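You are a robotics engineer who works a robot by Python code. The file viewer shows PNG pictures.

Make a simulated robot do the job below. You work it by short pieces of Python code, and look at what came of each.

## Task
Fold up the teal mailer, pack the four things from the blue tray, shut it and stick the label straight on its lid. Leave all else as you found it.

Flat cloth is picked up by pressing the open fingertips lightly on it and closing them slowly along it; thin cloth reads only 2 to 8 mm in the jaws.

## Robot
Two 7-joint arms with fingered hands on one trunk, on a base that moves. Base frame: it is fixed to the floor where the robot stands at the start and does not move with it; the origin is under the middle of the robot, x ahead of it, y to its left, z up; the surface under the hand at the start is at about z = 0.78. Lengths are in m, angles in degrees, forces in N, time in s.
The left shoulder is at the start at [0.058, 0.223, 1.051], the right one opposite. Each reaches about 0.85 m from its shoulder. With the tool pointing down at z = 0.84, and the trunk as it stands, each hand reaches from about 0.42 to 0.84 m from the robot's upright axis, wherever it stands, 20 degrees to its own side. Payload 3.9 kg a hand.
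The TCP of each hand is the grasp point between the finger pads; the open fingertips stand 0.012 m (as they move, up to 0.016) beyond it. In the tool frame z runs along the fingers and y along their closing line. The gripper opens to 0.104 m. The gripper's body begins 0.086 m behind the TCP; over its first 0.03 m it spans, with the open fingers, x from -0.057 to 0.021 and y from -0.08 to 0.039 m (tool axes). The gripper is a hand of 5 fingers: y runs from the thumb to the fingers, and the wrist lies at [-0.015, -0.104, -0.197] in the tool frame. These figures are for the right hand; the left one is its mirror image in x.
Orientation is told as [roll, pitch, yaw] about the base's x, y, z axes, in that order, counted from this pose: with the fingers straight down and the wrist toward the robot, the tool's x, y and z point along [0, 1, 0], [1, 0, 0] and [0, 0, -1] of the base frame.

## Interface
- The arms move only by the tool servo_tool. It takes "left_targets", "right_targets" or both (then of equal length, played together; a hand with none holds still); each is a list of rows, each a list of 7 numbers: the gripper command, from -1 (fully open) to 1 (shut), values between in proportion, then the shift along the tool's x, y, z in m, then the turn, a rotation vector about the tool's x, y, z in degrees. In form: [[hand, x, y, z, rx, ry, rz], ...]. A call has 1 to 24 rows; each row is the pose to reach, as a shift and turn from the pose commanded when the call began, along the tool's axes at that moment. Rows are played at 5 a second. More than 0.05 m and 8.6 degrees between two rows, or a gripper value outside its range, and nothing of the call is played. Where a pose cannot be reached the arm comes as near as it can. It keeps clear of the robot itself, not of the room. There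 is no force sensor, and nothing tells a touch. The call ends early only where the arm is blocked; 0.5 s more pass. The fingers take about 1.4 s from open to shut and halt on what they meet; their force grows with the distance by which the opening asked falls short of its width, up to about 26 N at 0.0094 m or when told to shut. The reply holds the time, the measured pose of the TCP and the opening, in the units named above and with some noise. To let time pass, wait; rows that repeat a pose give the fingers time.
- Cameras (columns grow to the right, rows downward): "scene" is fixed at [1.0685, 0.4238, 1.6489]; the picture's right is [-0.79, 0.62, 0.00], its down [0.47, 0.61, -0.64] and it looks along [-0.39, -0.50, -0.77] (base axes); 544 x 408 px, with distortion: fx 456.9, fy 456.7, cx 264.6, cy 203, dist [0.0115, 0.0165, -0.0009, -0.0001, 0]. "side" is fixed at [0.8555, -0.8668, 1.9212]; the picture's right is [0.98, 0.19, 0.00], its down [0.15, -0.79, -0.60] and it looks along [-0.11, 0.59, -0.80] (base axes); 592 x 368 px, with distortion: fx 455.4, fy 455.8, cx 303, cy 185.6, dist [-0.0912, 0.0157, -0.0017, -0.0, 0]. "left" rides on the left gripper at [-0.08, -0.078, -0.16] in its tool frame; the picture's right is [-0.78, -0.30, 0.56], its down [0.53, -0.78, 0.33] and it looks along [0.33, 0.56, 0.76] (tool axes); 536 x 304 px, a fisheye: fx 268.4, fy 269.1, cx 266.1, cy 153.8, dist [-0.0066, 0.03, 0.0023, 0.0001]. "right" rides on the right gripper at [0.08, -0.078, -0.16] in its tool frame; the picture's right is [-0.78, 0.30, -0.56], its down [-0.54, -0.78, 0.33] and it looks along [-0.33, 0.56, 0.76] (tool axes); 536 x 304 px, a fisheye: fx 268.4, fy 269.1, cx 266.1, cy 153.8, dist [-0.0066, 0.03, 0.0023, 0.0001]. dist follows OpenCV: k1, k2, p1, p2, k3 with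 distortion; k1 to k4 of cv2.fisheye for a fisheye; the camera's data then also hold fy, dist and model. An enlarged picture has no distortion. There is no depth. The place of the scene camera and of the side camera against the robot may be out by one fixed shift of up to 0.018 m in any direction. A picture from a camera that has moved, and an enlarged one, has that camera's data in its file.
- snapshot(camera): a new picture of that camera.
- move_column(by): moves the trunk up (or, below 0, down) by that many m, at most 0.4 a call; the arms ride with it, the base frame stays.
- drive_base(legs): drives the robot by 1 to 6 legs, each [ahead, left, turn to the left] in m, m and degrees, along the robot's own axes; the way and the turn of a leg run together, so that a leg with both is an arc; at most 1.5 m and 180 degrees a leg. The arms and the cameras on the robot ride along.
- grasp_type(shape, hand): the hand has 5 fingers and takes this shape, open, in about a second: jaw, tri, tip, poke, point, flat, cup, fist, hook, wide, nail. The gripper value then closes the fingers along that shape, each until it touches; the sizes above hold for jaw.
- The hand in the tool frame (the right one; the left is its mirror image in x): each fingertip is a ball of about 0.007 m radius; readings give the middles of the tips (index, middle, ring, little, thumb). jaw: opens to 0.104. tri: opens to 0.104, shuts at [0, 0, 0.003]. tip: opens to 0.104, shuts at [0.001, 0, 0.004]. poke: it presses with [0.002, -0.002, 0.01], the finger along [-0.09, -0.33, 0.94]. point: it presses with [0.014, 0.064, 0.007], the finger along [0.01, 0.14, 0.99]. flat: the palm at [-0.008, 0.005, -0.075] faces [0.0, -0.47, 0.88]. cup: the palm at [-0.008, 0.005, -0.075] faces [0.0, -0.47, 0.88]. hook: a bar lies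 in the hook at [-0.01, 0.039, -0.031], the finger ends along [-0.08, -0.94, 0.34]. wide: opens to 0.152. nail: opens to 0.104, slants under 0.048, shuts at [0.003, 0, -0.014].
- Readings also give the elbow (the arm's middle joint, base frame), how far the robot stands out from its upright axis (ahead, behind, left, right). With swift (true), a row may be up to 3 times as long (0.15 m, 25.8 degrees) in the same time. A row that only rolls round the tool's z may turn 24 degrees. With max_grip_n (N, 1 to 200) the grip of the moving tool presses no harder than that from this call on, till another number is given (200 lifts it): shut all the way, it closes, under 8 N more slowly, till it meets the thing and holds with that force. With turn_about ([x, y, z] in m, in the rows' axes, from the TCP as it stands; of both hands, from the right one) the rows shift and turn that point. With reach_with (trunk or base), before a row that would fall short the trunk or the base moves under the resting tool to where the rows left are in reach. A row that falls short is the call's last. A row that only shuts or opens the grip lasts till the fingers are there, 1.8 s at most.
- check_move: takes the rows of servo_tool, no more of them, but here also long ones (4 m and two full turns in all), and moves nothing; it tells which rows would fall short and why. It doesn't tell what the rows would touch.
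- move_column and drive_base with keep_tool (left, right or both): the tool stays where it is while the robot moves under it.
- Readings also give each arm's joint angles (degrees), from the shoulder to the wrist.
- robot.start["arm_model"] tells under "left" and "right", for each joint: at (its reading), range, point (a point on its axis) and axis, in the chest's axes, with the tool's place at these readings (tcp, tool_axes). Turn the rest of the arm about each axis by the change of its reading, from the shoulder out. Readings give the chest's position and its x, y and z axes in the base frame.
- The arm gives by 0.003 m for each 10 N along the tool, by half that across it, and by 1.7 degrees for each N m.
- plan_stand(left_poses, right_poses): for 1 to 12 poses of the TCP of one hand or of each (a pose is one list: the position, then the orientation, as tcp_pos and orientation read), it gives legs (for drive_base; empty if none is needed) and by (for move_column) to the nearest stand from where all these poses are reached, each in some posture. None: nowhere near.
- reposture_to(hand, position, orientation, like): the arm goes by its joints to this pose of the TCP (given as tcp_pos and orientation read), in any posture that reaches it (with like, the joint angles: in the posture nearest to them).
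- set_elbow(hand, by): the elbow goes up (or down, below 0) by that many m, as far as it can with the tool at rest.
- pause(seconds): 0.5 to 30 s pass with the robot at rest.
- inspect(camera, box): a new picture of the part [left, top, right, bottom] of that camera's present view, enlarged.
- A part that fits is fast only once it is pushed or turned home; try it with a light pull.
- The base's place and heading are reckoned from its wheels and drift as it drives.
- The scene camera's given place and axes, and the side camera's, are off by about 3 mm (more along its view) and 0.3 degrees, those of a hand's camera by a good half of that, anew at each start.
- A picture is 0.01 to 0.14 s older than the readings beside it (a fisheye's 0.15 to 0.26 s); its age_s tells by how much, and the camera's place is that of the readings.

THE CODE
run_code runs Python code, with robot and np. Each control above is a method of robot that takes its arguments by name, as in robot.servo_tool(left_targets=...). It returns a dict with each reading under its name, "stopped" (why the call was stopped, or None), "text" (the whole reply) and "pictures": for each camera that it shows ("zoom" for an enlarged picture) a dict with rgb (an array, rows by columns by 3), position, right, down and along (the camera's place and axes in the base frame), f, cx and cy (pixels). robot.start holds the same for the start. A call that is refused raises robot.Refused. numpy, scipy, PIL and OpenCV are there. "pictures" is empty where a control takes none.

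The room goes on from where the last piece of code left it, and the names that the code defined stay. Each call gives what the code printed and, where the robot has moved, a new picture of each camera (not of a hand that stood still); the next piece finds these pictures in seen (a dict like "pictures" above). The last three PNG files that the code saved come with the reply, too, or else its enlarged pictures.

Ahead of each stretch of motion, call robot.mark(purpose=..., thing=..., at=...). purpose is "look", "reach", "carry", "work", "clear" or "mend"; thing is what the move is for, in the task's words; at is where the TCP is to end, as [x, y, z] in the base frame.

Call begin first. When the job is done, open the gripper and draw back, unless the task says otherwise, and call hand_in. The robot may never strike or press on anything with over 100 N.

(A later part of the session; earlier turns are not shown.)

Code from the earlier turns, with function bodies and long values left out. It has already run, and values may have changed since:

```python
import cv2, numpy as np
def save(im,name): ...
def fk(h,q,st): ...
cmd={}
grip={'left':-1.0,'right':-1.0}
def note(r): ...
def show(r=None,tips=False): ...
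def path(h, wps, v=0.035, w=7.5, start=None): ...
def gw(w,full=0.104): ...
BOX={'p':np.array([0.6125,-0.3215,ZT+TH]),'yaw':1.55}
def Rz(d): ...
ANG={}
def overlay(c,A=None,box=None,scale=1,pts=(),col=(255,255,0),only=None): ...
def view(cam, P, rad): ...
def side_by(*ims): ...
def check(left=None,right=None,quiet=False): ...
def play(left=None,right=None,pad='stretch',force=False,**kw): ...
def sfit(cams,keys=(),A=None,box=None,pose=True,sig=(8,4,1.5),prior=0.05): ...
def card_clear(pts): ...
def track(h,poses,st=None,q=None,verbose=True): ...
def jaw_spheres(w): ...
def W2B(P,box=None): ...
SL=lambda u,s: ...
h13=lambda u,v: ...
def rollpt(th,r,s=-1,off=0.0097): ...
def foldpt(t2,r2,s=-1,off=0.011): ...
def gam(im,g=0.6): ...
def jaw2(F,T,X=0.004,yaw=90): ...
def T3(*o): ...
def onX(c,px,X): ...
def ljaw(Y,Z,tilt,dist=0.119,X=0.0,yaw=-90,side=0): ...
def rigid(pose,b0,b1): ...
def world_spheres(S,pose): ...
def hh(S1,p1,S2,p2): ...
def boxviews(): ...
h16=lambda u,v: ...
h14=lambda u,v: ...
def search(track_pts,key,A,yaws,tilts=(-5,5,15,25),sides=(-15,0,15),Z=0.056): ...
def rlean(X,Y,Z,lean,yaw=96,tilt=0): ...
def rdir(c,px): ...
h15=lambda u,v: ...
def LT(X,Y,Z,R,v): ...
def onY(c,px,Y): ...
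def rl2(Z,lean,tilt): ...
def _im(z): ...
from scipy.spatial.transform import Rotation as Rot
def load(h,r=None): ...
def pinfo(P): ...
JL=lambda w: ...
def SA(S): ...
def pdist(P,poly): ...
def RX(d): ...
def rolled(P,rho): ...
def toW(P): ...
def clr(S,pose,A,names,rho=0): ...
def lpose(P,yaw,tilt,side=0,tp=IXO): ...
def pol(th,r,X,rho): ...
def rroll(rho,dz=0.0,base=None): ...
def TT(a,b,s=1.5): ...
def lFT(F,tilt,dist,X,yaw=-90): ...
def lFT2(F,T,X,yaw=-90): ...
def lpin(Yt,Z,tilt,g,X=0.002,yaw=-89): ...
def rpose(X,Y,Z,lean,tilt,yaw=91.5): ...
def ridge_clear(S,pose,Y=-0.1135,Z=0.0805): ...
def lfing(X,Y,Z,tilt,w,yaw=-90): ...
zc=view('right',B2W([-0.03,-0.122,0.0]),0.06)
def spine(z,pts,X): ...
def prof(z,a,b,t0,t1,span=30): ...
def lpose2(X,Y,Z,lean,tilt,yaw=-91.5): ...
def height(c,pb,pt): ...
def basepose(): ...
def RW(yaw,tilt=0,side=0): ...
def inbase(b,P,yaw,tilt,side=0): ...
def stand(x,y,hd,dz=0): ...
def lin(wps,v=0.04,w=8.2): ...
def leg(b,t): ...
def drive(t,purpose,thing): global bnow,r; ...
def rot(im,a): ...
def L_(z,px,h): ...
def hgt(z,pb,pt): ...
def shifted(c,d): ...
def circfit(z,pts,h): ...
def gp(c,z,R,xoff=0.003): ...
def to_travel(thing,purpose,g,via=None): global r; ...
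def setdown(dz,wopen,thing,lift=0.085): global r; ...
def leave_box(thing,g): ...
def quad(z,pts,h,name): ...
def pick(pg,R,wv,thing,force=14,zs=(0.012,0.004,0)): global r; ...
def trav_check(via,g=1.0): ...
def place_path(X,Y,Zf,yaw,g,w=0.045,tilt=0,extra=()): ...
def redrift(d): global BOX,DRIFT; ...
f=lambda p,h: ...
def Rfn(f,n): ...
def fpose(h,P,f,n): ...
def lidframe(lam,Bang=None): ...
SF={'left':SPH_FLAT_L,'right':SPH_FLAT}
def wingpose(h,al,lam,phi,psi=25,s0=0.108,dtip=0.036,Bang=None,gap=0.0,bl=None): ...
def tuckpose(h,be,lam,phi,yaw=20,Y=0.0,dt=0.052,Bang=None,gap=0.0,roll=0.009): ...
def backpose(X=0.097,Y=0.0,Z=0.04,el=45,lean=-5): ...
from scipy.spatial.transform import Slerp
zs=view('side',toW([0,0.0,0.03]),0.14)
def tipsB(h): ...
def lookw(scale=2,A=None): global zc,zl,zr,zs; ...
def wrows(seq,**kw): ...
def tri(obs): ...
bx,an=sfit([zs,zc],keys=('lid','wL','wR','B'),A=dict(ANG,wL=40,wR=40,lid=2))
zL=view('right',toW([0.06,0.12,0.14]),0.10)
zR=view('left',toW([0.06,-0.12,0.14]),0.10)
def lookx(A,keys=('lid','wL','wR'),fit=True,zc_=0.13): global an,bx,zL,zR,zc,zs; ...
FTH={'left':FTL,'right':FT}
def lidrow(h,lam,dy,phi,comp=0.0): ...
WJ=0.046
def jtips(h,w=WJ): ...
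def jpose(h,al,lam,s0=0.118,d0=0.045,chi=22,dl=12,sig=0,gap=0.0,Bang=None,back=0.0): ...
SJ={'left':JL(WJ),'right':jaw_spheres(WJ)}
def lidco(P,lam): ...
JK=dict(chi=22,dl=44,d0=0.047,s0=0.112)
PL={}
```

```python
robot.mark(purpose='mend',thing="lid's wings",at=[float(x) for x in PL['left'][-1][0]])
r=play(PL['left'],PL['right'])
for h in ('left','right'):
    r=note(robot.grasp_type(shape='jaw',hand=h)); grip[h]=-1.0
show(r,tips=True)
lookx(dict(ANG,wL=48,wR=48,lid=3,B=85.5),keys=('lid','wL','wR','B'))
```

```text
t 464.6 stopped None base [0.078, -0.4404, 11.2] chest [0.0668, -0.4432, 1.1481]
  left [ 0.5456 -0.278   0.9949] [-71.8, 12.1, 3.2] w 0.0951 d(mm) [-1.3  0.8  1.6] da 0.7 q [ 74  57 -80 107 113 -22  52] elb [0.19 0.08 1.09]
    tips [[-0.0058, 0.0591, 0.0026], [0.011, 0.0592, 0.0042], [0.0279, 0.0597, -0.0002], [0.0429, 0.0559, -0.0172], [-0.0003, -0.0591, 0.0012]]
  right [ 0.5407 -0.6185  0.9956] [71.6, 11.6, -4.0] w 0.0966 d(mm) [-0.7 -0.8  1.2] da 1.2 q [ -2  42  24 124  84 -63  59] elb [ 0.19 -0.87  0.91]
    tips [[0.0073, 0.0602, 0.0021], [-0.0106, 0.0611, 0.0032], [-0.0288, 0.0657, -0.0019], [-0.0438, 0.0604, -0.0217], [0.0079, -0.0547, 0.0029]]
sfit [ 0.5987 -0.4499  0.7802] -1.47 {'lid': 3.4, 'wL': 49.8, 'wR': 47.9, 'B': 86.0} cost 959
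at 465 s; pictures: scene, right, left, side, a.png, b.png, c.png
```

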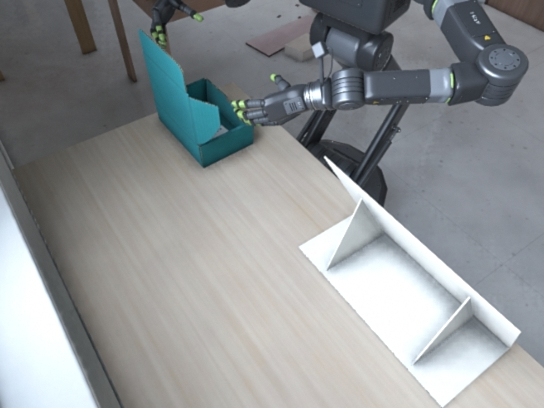

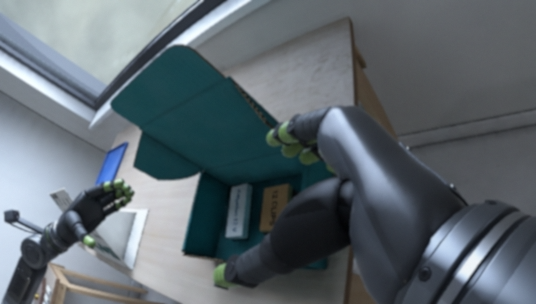

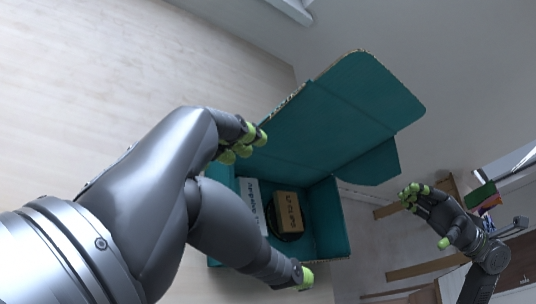

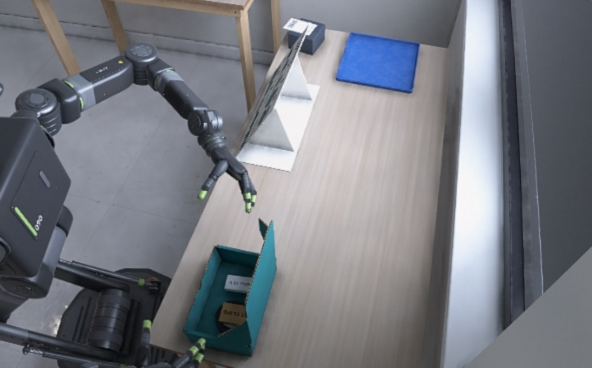

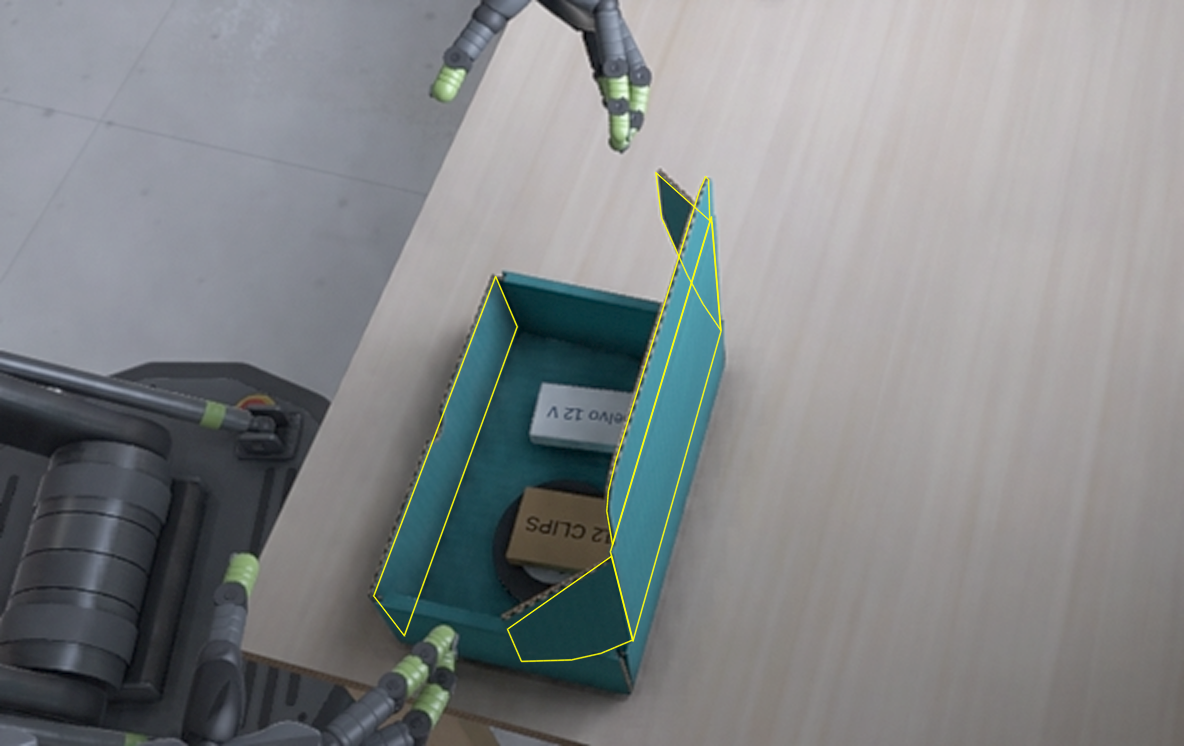

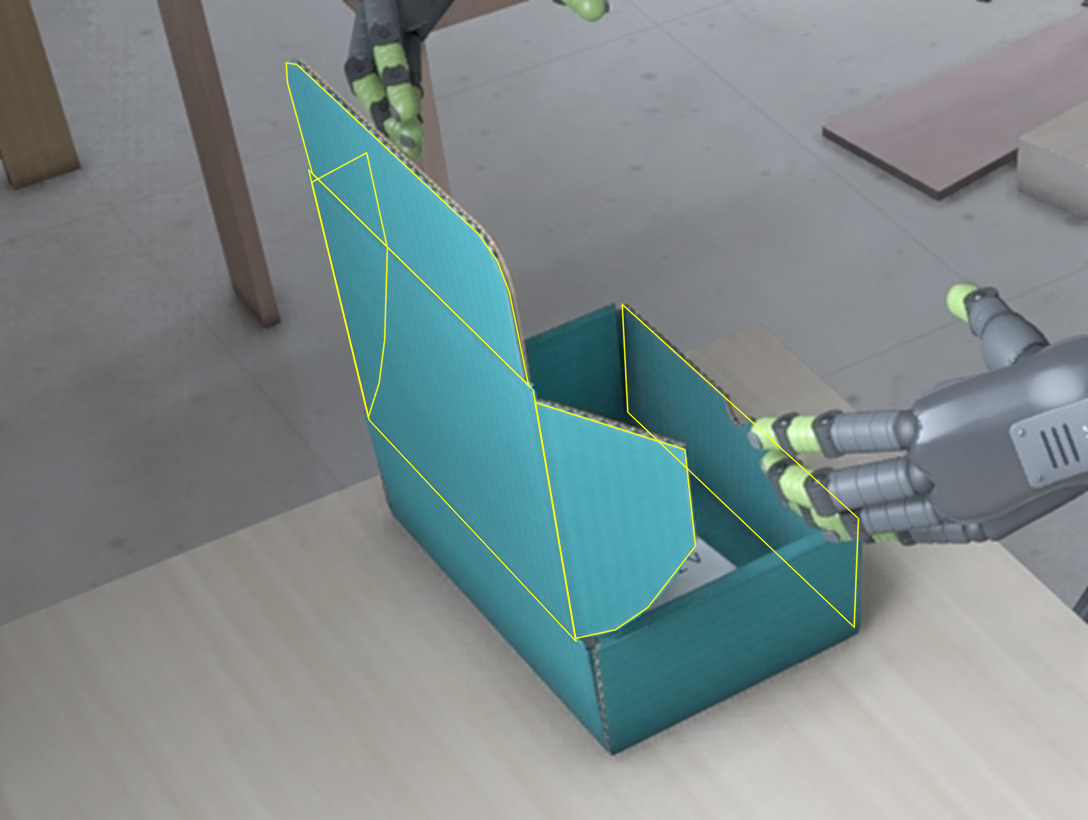

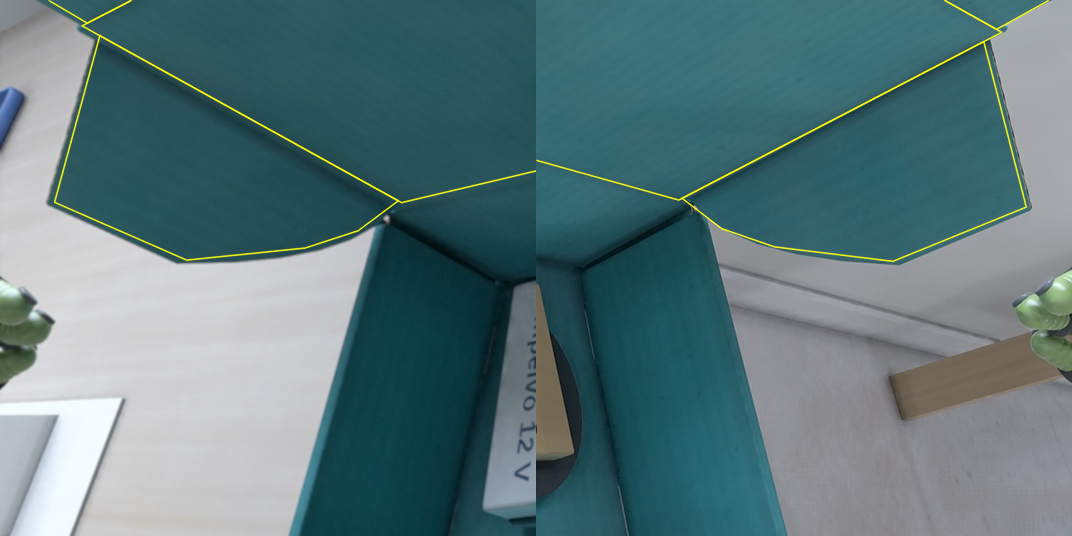

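```python
BOX['p']=bx['p'].copy(); BOX['yaw']=-1.4; ANG.update(lid=3.4,B=86,wL=51,wR=52)
gJ=gw(WJ)
def jp(h,al,lam,**kw): return jpose(h,al,lam,**{**JK,**kw})
PL={}
for h,sg in (('left',1),('right',-1)):
    Rj=jp(h,50,3.4)[1]; sl=Slerp([0,1],Rot.from_matrix([cmd[h][1],Rj]))
    pA=jp(h,50,3.4,s0=0.155,gap=0.022)[0]+Rz(BOX['yaw'])@np.array([-0.06,sg*0.018,0])
    pB=jp(h,50,3.4,s0=0.148,gap=0.014)[0]
    pC=jp(h,50,3.4,gap=0.007)[0]
    pl=path(h,[(pA,sl(0.7).as_matrix(),gJ,0.035),(pB,Rj,gJ,0.03),(pC,Rj,gJ,0.02)],w=8.2); PL[h]=pl
    ws=np.interp(np.arange(len(pl)),[0,4],[0.104,WJ])
    print(h,len(pl),[min((v,k) for k,v in clr(JL(w) if h=='left' else jaw_spheres(w),q,ANG,['oL','oR','F','wL','wR','lid','tuck']).items()) for q,w in zip(pl,ws)])
    t=track(h,[q[:2] for q in pl],verbose=False); print(np.round(t).astype(int).tolist(),min(card_clear(fk(h,q,r)[2]) for q in t))
print(check(PL['left'],PL['right']))
```

```text
left 9 [(12, 'wL'), (11, 'wL'), (20, 'wL'), (28, 'wL'), (25, 'wL'), (20, 'wL'), (18, 'wL'), (10, 'wL'), (7, 'wL')]
[[74, 51, -76, 98, 118, -31, 39], [76, 46, -74, 89, 120, -39, 31], [78, 40, -72, 79, 121, -47, 22], [81, 33, -72, 68, 122, -54, 14], [82, 28, -72, 60, 122, -58, 8], [84, 22, -71, 51, 122, -62, 2], [86, 15, -71, 39, 122, -66, -5], [84, 16, -71, 40, 122, -65, -6], [83, 16, -72, 41, 121, -63, -7]] 0.07357059231284557
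right 9 [(12, 'wR'), (12, 'wR'), (21, 'wR'), (28, 'wR'), (25, 'wR'), (20, 'wR'), (19, 'wR'), (11, 'wR'), (7, 'wR')]
[[5, 45, 18, 117, 86, -65, 53], [14, 47, 12, 110, 88, -68, 46], [24, 47, 6, 103, 89, -72, 39], [33, 47, 1, 95, 89, -76, 31], [39, 45, -4, 90, 87, -78, 27], [45, 43, -8, 84, 86, -80, 22], [50, 40, -11, 78, 84, -82, 17], [48, 40, -11, 79, 84, -80, 16], [46, 40, -11, 79, 84, -78, 15]] 0.7378568864788072
True
at 467 s; pictures: scene, side
```

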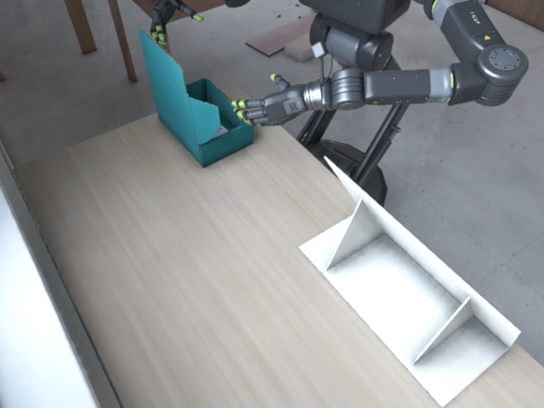

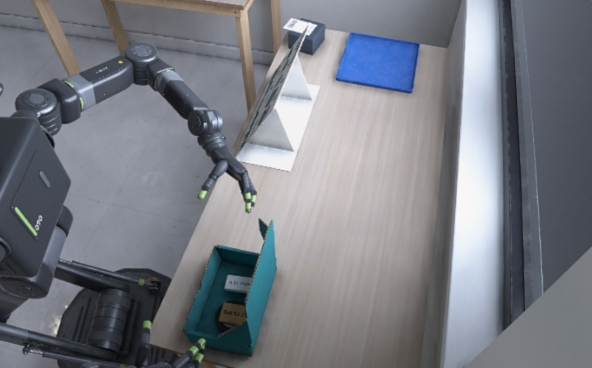

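```python
for h,sg in (('left',1),('right',-1)):
    for i,b_u in enumerate((0.007,0.009,0.006,0.002)):
        p,R,g=PL[h][i]; PL[h][i]=(p+[0,sg*b_u,b_u],R,g)
robot.mark(purpose='reach',thing="lid's wings",at=[float(x) for x in PL['left'][-1][0]])
r=play(PL['left'],PL['right']); show(r,tips=True)
for h in ('left','right'): print(h,[lidco(t,3.4).tolist() for t in tipsB(h)])
lookx(ANG,fit=False)
```

```text
t 470.1 stopped None base [0.078, -0.4404, 11.2] chest [0.0698, -0.4412, 1.1486]
  left [ 0.6902 -0.3101  0.9667] [-46.4, 1.2, -22.5] w 0.0459 d(mm) [-0.9  0.4 -2.6] da 0.3 q [ 82  17 -70  44 119 -63  -4] elb [ 0.35 -0.08  1.09]
    tips [[-0.0069, 0.0293, 0.0042], [0.0114, 0.0295, 0.0039], [0.0264, 0.0307, 0.0007], [0.0431, 0.0317, -0.0115], [-0.0001, -0.0306, 0.0028]]
  right [ 0.6824 -0.5941  0.9679] [46.2, 0.5, 21.7] w 0.0468 d(mm) [-1.8 -0.5 -1.4] da 0.8 q [ 46  42 -13  80  86 -77  14] elb [ 0.37 -0.83  0.98]
    tips [[0.0051, 0.0295, 0.0046], [-0.0113, 0.0303, 0.0042], [-0.0277, 0.0304, 0.0011], [-0.0428, 0.0324, -0.0125], [-0.0002, -0.0305, 0.0024]]
left [[0.1137, -0.0267, 0.1238], [0.1006, -0.0316, 0.1357], [0.0921, -0.0375, 0.147], [0.0885, -0.046, 0.1656], [0.1096, 0.0268, 0.1514]]
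right [[0.1128, -0.0262, -0.1246], [0.1013, -0.0312, -0.1351], [0.0917, -0.0364, -0.1478], [0.0903, -0.0459, -0.1657], [0.1113, 0.0274, -0.1523]]
at 470 s; pictures: scene, right, left, side, a.png, b.png, c.png
```

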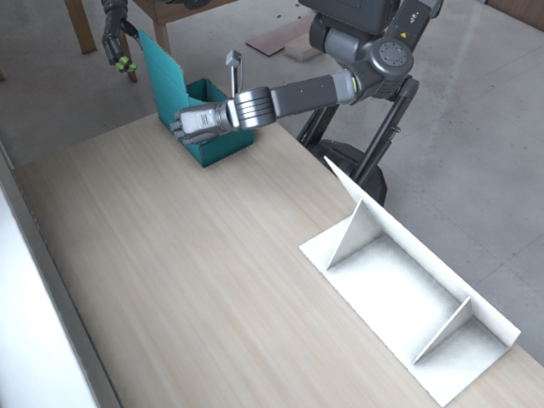

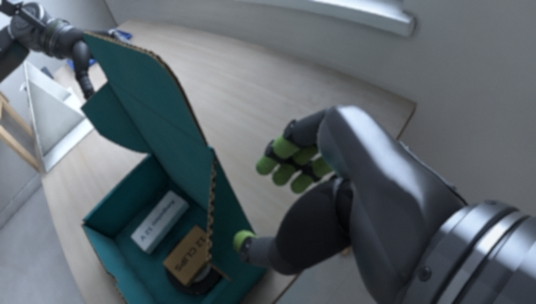

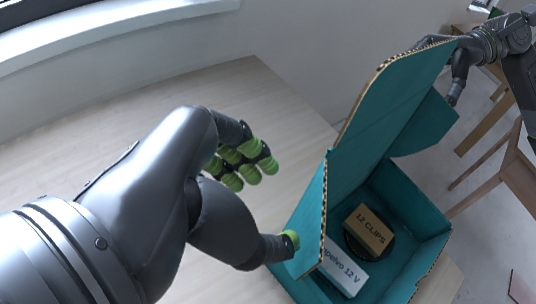

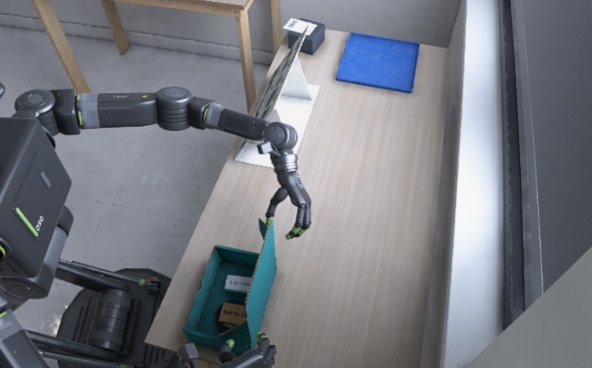

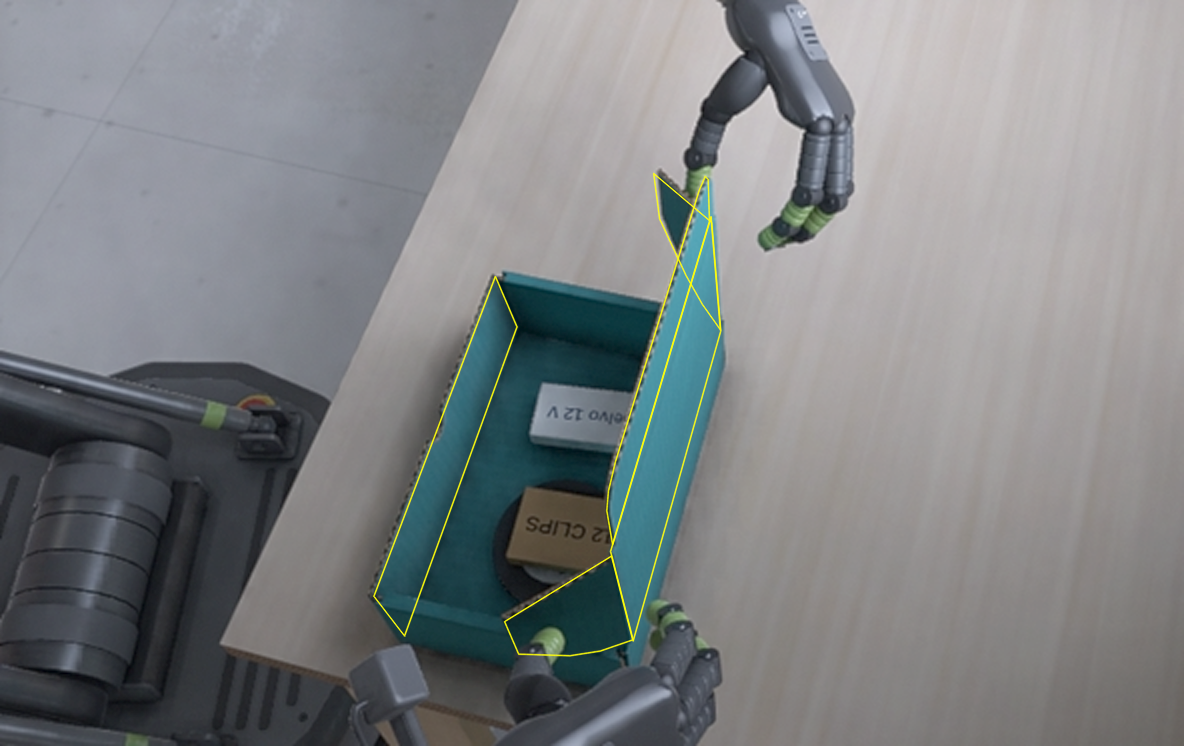

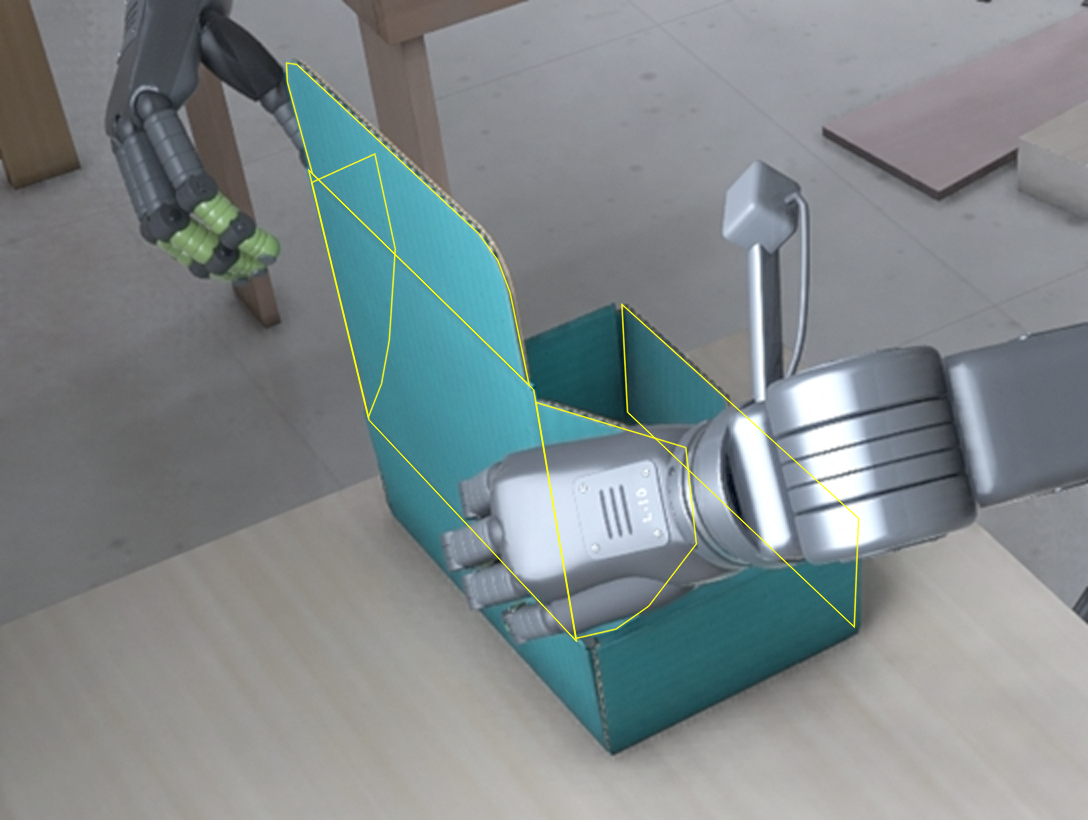

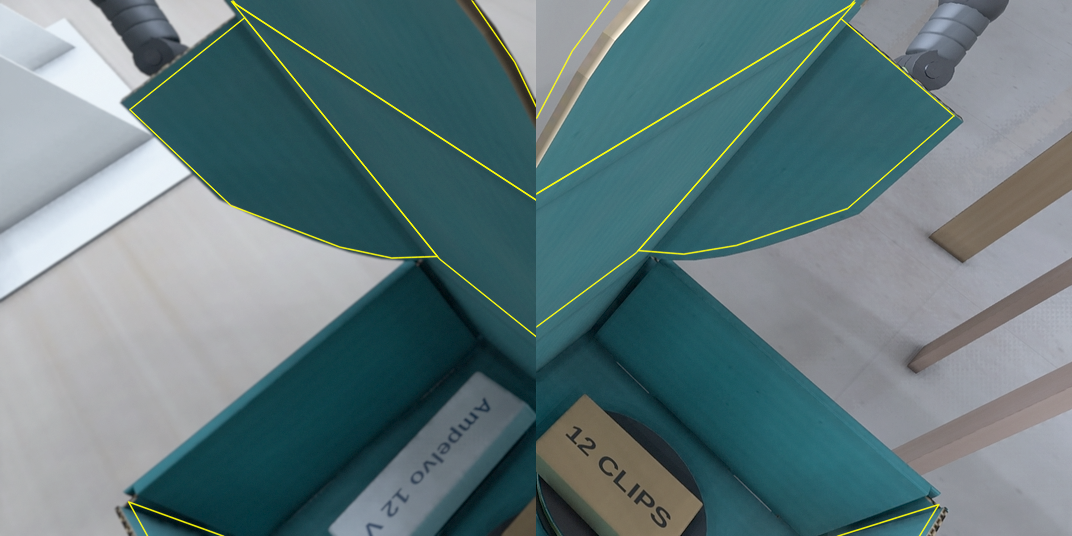

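```python
def jrows(seq): return {h:[jp(h,al,lam,gap=g,s0=s0)+(gJ,) for al,lam,g,s0 in seq] for h in ('left','right')}
W=jrows([(56,3.4,0,0.112),(70,3.4,-0.001,0.112),(84,3.4,-0.002,0.112),(95,4,-0.002,0.111),(96,10,-0.002,0.108),(96,17,-0.002,0.106)])
robot.mark(purpose='work',thing="lid's wings",at=[float(x) for x in W['left'][-1][0]])
r=play(W['left'],W['right']); show(r,tips=True)
for h in ('left','right'): print(h,[lidco(t,17).tolist() for t in tipsB(h)])
def lookj(A,keys=('lid','wL','wR'),fit=True):
    global zs,zc,zL,zR,bx,an
    zs=view('side',toW([0.02,0,0.11]),0.24); zc=view('scene',toW([0.02,0,0.11]),0.22)
    zL=view('left',toW([0.04,0.10,0.11]),0.09); zR=view('right',toW([0.04,-0.10,0.11]),0.09)
    bx,an=sfit([zs,zc],keys=keys,A=A) if fit else (BOX,A)
    on=('lid','wL','wR','tuck','F')
    save(gam(overlay(zs,A=an,box=bx,scale=2,only=on),0.75),'a.png'); save(gam(overlay(zc,A=an,box=bx,scale=2,only=on),0.75),'b.png')
    save(gam(side_by(zL['rgb'],zR['rgb']),0.65),'c.png')
lookj(dict(ANG,wL=96,wR=96,lid=15),keys=('lid','wL','wR','B'))
```

```text
t 471.9 stopped None base [0.078, -0.4404, 11.2] chest [0.0679, -0.4432, 1.1487]
  left [ 0.6433 -0.3475  0.9552] [-41.0, -11.3, -23.2] w 0.0459 d(mm) [-0.7  2.5 -1.3] da 0.2 q [ 75  29 -73  75 111 -41   2] elb [ 0.31 -0.02  1.06]
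    tips [[-0.006, 0.0302, 0.0041], [0.0114, 0.0295, 0.0039], [0.0264, 0.0307, 0.0007], [0.0431, 0.0317, -0.0115], [-0.0007, -0.0312, 0.0033]]
  right [ 0.6354 -0.5524  0.9585] [40.7, -12.1, 22.2] w 0.0468 d(mm) [-3.7 -0.6  2. ] da 0.7 q [ 31  43  -9 101  80 -64  16] elb [ 0.32 -0.84  0.94]
    tips [[0.0054, 0.0308, 0.004], [-0.0113, 0.0303, 0.0042], [-0.0277, 0.0304, 0.0011], [-0.0428, 0.0324, -0.0125], [-0.0002, -0.0305, 0.0024]]
left [[0.1084, -0.0064, 0.0855], [0.0961, -0.0103, 0.0971], [0.0876, -0.0163, 0.1085], [0.084, -0.0249, 0.127], [0.1052, 0.0488, 0.1125]]
right [[0.1116, -0.005, -0.0838], [0.0995, -0.0088, -0.0946], [0.0899, -0.0139, -0.1073], [0.0885, -0.0235, -0.1253], [0.1094, 0.0498, -0.1117]]
sfit [ 0.5969 -0.4493  0.7802] -1.96 {'lid': 11.7, 'wL': 98.6, 'wR': 96.0, 'B': 89.0} cost 1183
at 472 s; pictures: scene, right, left, side, a.png, b.png, c.png
```

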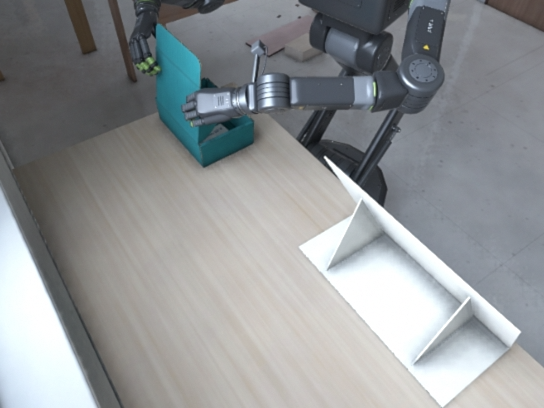

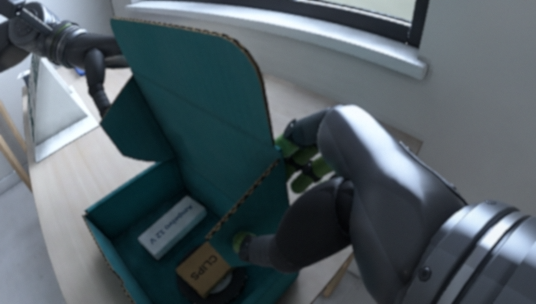

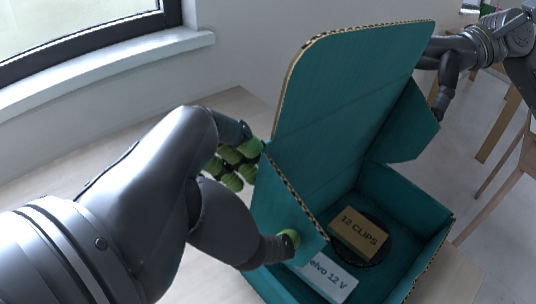

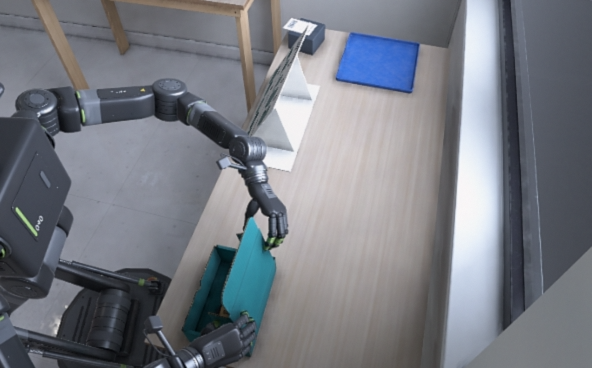

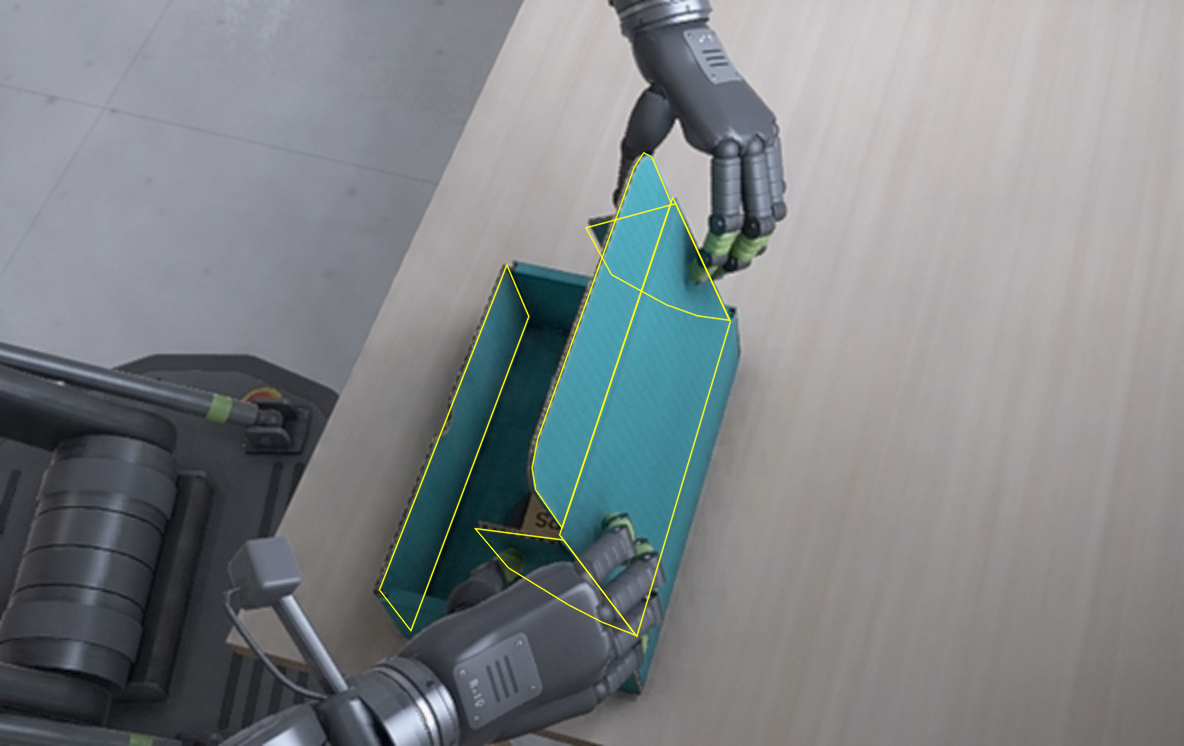

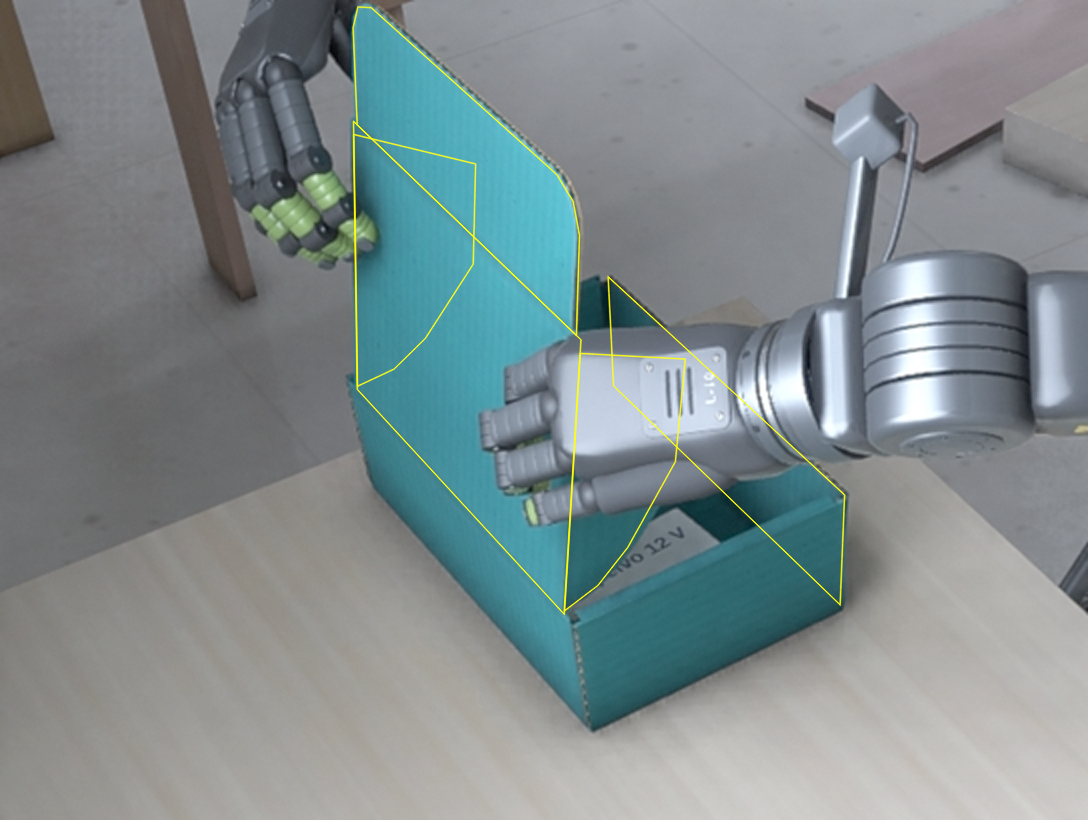

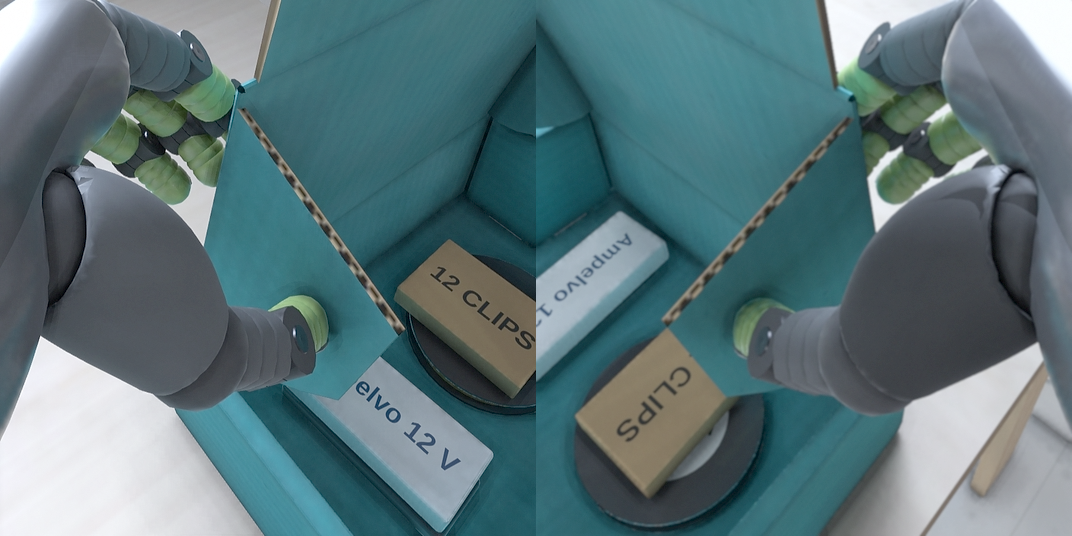

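```python
BOX['p']=bx['p'].copy(); BOX['yaw']=-1.7; ANG.update(lid=11.7,B=89,wL=96,wR=96)
W=jrows([(96,18,-0.002,0.105),(96,24,-0.002,0.104),(96,30,-0.002,0.103),(95,36,-0.002,0.102),(94,42,-0.002,0.102)])
print([np.round((W[h][0][0]-cmd[h][0])*1000,1) for h in W])
robot.mark(purpose='work',thing='lid',at=[float(x) for x in W['left'][-1][0]])
r=play(W['left'],W['right']); show(r,tips=True)
for h in ('left','right'): print(h,[lidco(t,42).tolist() for t in tipsB(h)])
lookj(dict(ANG,wL=94,wR=94,lid=41),keys=('lid','B'))
```

```text
[array([-11.9,   0.7,  -3.9]), array([-12.9,   0.7,  -3.9])]
t 473.5 stopped None base [0.078, -0.4404, 11.2] chest [0.0671, -0.4423, 1.1476]
  left [ 0.5974 -0.3444  0.9216] [-28.0, -37.0, -28.8] w 0.0469 d(mm) [-1.5  2.3 -0.7] da 0.6 q [ 57  39 -67  96 105 -17 -21] elb [0.24 0.02 1.  ]
    tips [[-0.0049, 0.0303, 0.0035], [0.0114, 0.0295, 0.0039], [0.0264, 0.0307, 0.0007], [0.0431, 0.0317, -0.0115], [0.0008, -0.0306, 0.0033]]
  right [ 0.5884 -0.5523  0.9239] [27.9, -37.3, 27.3] w 0.0454 d(mm) [-4.4 -0.5  1.6] da 0.8 q [  5  40   1 116  78 -39 -10] elb [ 0.21 -0.85  0.9 ]
    tips [[0.0059, 0.0298, 0.0043], [-0.0113, 0.0303, 0.0042], [-0.0277, 0.0304, 0.0011], [-0.0428, 0.0324, -0.0125], [-0.0003, -0.0313, 0.004]]
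left [[0.1057, -0.0065, 0.0879], [0.0938, -0.01, 0.0986], [0.0853, -0.0159, 0.11], [0.082, -0.0245, 0.1285], [0.1017, 0.0484, 0.1147]]
right [[0.1091, -0.005, -0.0854], [0.0967, -0.0098, -0.0964], [0.087, -0.0148, -0.1089], [0.0854, -0.0242, -0.127], [0.1055, 0.0501, -0.1125]]
sfit [ 0.5928 -0.4499  0.7802] -2.43 {'lid': 36.2, 'B': 92.3} cost 1287
at 473 s; pictures: scene, right, left, side, a.png, b.png, c.png
```

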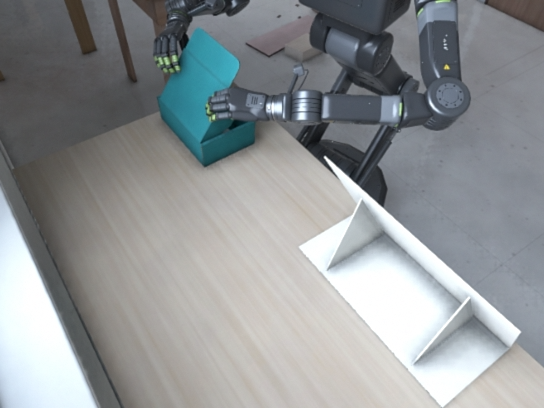

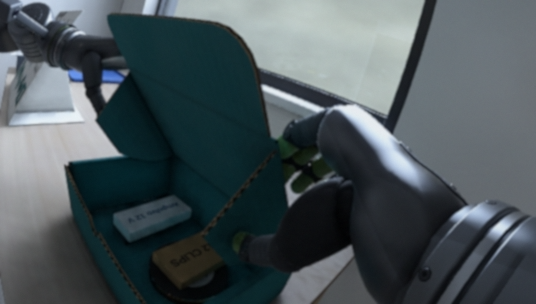

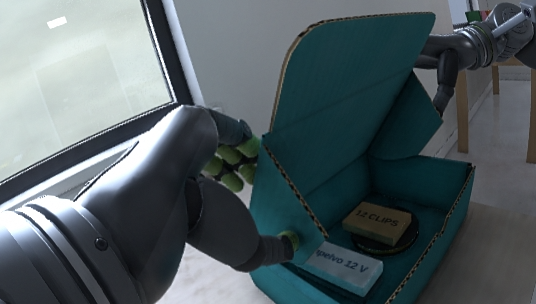

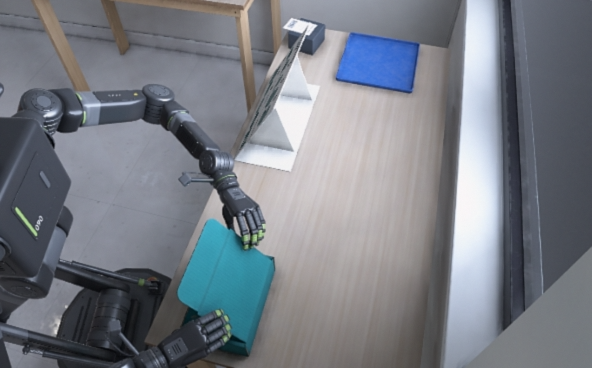

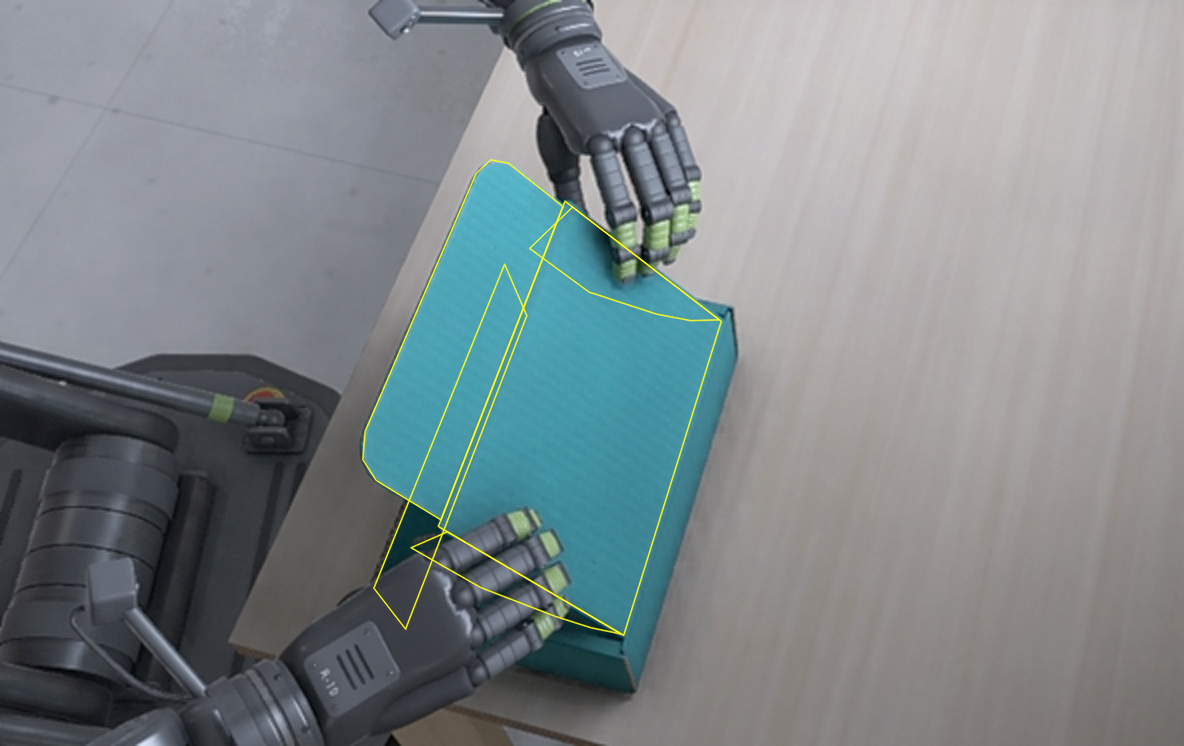

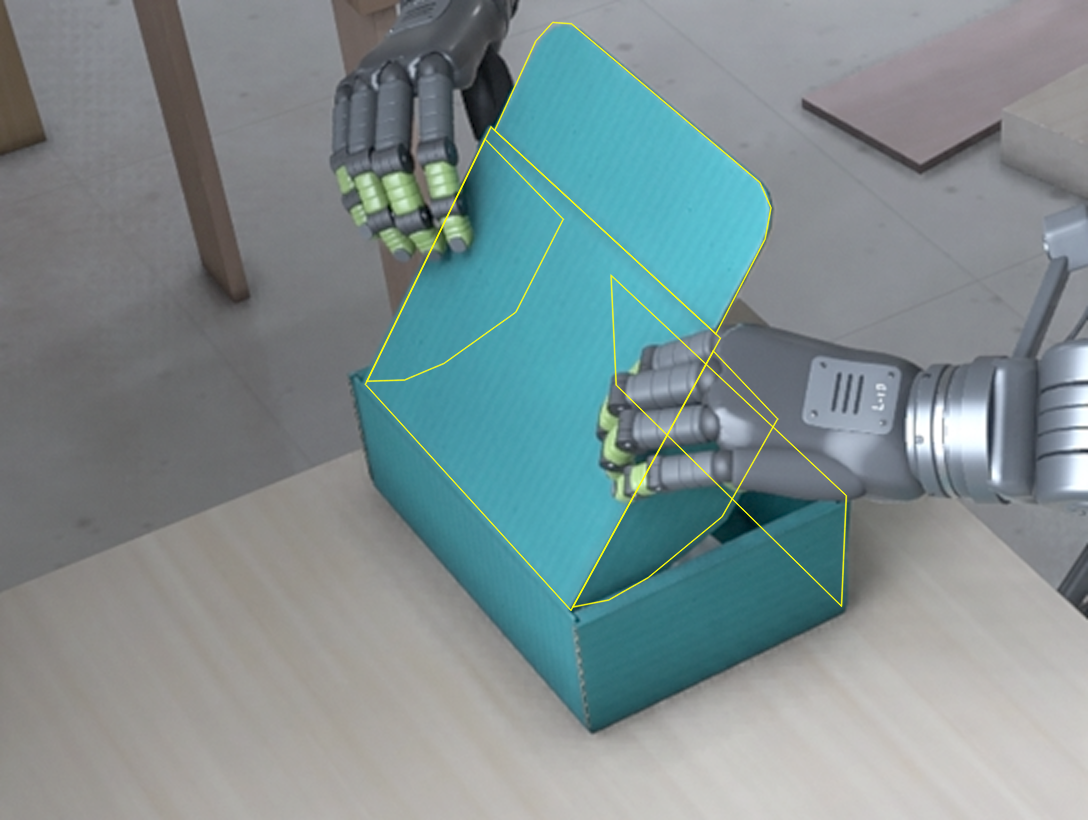

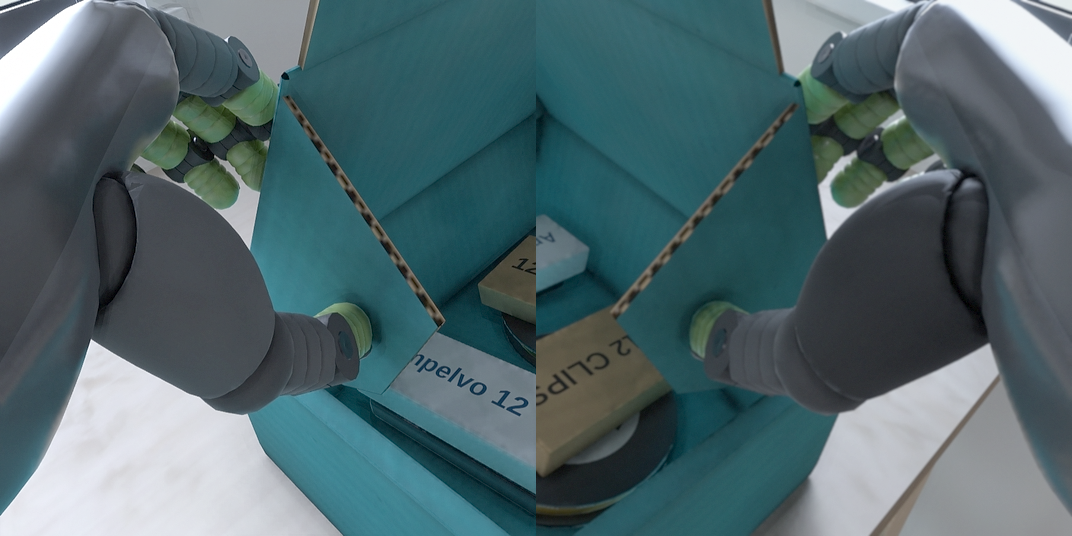

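```python
BOX['p']=bx['p'].copy()+[0.001,0,0]; BOX['yaw']=-2.1; ANG.update(lid=37,B=91.5,wL=94,wR=94)
print([np.round((jp(h,94,38.5,gap=-0.002,s0=0.106)[0]-cmd[h][0])*1000,1) for h in ('left','right')])
W=jrows([(93,43,-0.002,0.106),(91,47.5,-0.001,0.106)])
LAM=46
A46=dict(ANG,lid=LAM,wL=89,wR=89,tuck=-2)
pT=tuckpose('left',-2,LAM,-15,yaw=-8,Y=0.0,gap=0.012,dt=0.046)
p1,R1=W['left'][-1][:2]; sl=Slerp([0,1],Rot.from_matrix([R1,pT[1]])); print(np.degrees(Rot.from_matrix(R1@pT[1].T).magnitude()),np.round(W2B(p1),3),np.round(W2B(pT[0]),3))
Rb=Rz(BOX['yaw'])
out1=[(p1+Rb@np.array([0.003,0.016,0.008]),R1,gJ,0.02),(p1+Rb@np.array([-0.02,0.06,0.05]),sl(0.2).as_matrix(),-1.0,0.035),(p1+Rb@np.array([-0.10,0.06,0.11]),sl(0.55).as_matrix(),-1.0,0.04)]
plo=path('left',out1,start=W['left'][-1],w=8.2)
print([min((v,k) for k,v in clr(JL(w),q,A46,['oL','F','wL','lid','tuck']).items()) for q,w in zip(plo,np.linspace(WJ,0.104,len(plo)))], clr(SF['left'],plo[-1],A46,['lid','tuck','wL']))
pli=path('left',[(pT[0]+Rb@np.array([-0.01,0.02,0.03]),pT[1],-1.0,0.04),(pT[0],pT[1],-1.0,0.02)],start=plo[-1],w=8.2)
print([min((v,k) for k,v in clr(SF['left'],q,A46,['lid','tuck']).items()) for q in pli],[hh(SF['left'],q,SJ['right'],W['right'][-1]) for q in pli])
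track('left',[q[:2] for q in W['left']+plo+pli])
print(check(W['left']+plo+pli))
```

```text
[array([-7.1, -0.4,  4.5]), array([-8.5, -0.4,  4.5])]
45.417360371049014 [-0.016  0.106  0.136] [-0.116 -0.001  0.161]
[(4, 'lid'), (22, 'lid'), (46, 'lid'), (49, 'tuck'), (54, 'tuck'), (69, 'tuck')] {'lid': 148, 'tuck': 99, 'wL': 153, 'tab': 246}
[(78, 'tuck'), (62, 'tuck'), (42, 'tuck'), (31, 'tuck'), (15, 'tuck'), (0, 'tuck')] [243, 208, 176, 141, 126, 112]
  e 0.000 0.0 [ 52.  39. -62.  97. 108. -18. -30.] elb [0.23 0.01 0.98] wr [ 0.48 -0.16  0.98] card 0.140
  e 0.000 0.0 [ 46.  37. -56.  97. 111. -19. -40.] elb [0.21 0.01 0.95] wr [ 0.47 -0.16  0.97] card 0.140
  e 0.000 0.0 [ 46.  38. -54.  97. 113. -22. -42.] elb [0.21 0.01 0.96] wr [ 0.47 -0.14  0.97] card 0.128
  e 0.000 0.0 [ 49.  46. -59. 104. 107. -14. -32.] elb [0.2  0.04 0.98] wr [ 0.45 -0.13  1.  ] card 0.136
  e 0.000 0.0 [ 48.  51. -56. 110.  86. -12. -10.] elb [0.17 0.06 1.  ] wr [ 0.42 -0.12  1.02] card 0.148
  e 0.000 0.0 [ 32.  46. -36. 121.  57. -24.  10.] elb [0.14 0.04 0.95] wr [ 0.38 -0.13  1.03] card 0.191
  e 0.000 0.0 [ 24.  43. -27. 130.  43. -33.  19.] elb [0.12 0.02 0.92] wr [ 0.34 -0.15  1.05] card 0.235
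  e 0.000 0.0 [ 19.  40. -21. 140.  32. -42.  24.] elb [0.11 0.   0.9 ] wr [ 0.3  -0.16  1.07] card 0.278
  e 0.003 1.7 [ 13.  24. -23. 141.  20. -48.  15.] elb [ 0.1  -0.08  0.85] wr [ 0.29 -0.21  1.05] card 0.299
  e 0.003 1.3 [  5.   9. -29. 141.   3. -48.   8.] elb [ 0.08 -0.17  0.82] wr [ 0.28 -0.26  1.03] card 0.345
  e 0.000 0.0 [ -2.  -2. -37. 139. -15. -45.   5.] elb [ 0.05 -0.24  0.82] wr [ 0.26 -0.32  1.02] card 0.393
  e 0.000 0.0 [-11. -11. -42. 133. -32. -36.   6.] elb [ 0.01 -0.3   0.83] wr [ 0.25 -0.37  1.  ] card 0.436
  e 0.000 0.0 [-13. -12. -42. 129. -34. -32.   7.] elb [ 0.01 -0.31  0.84] wr [ 0.26 -0.39  0.98] card 0.438
  e 0.000 0.0 [-14. -13. -42. 126. -36. -28.   8.] elb [ 0.   -0.31  0.84] wr [ 0.26 -0.4   0.97] card 0.441
True
at 473 s; pictures: scene, side
```

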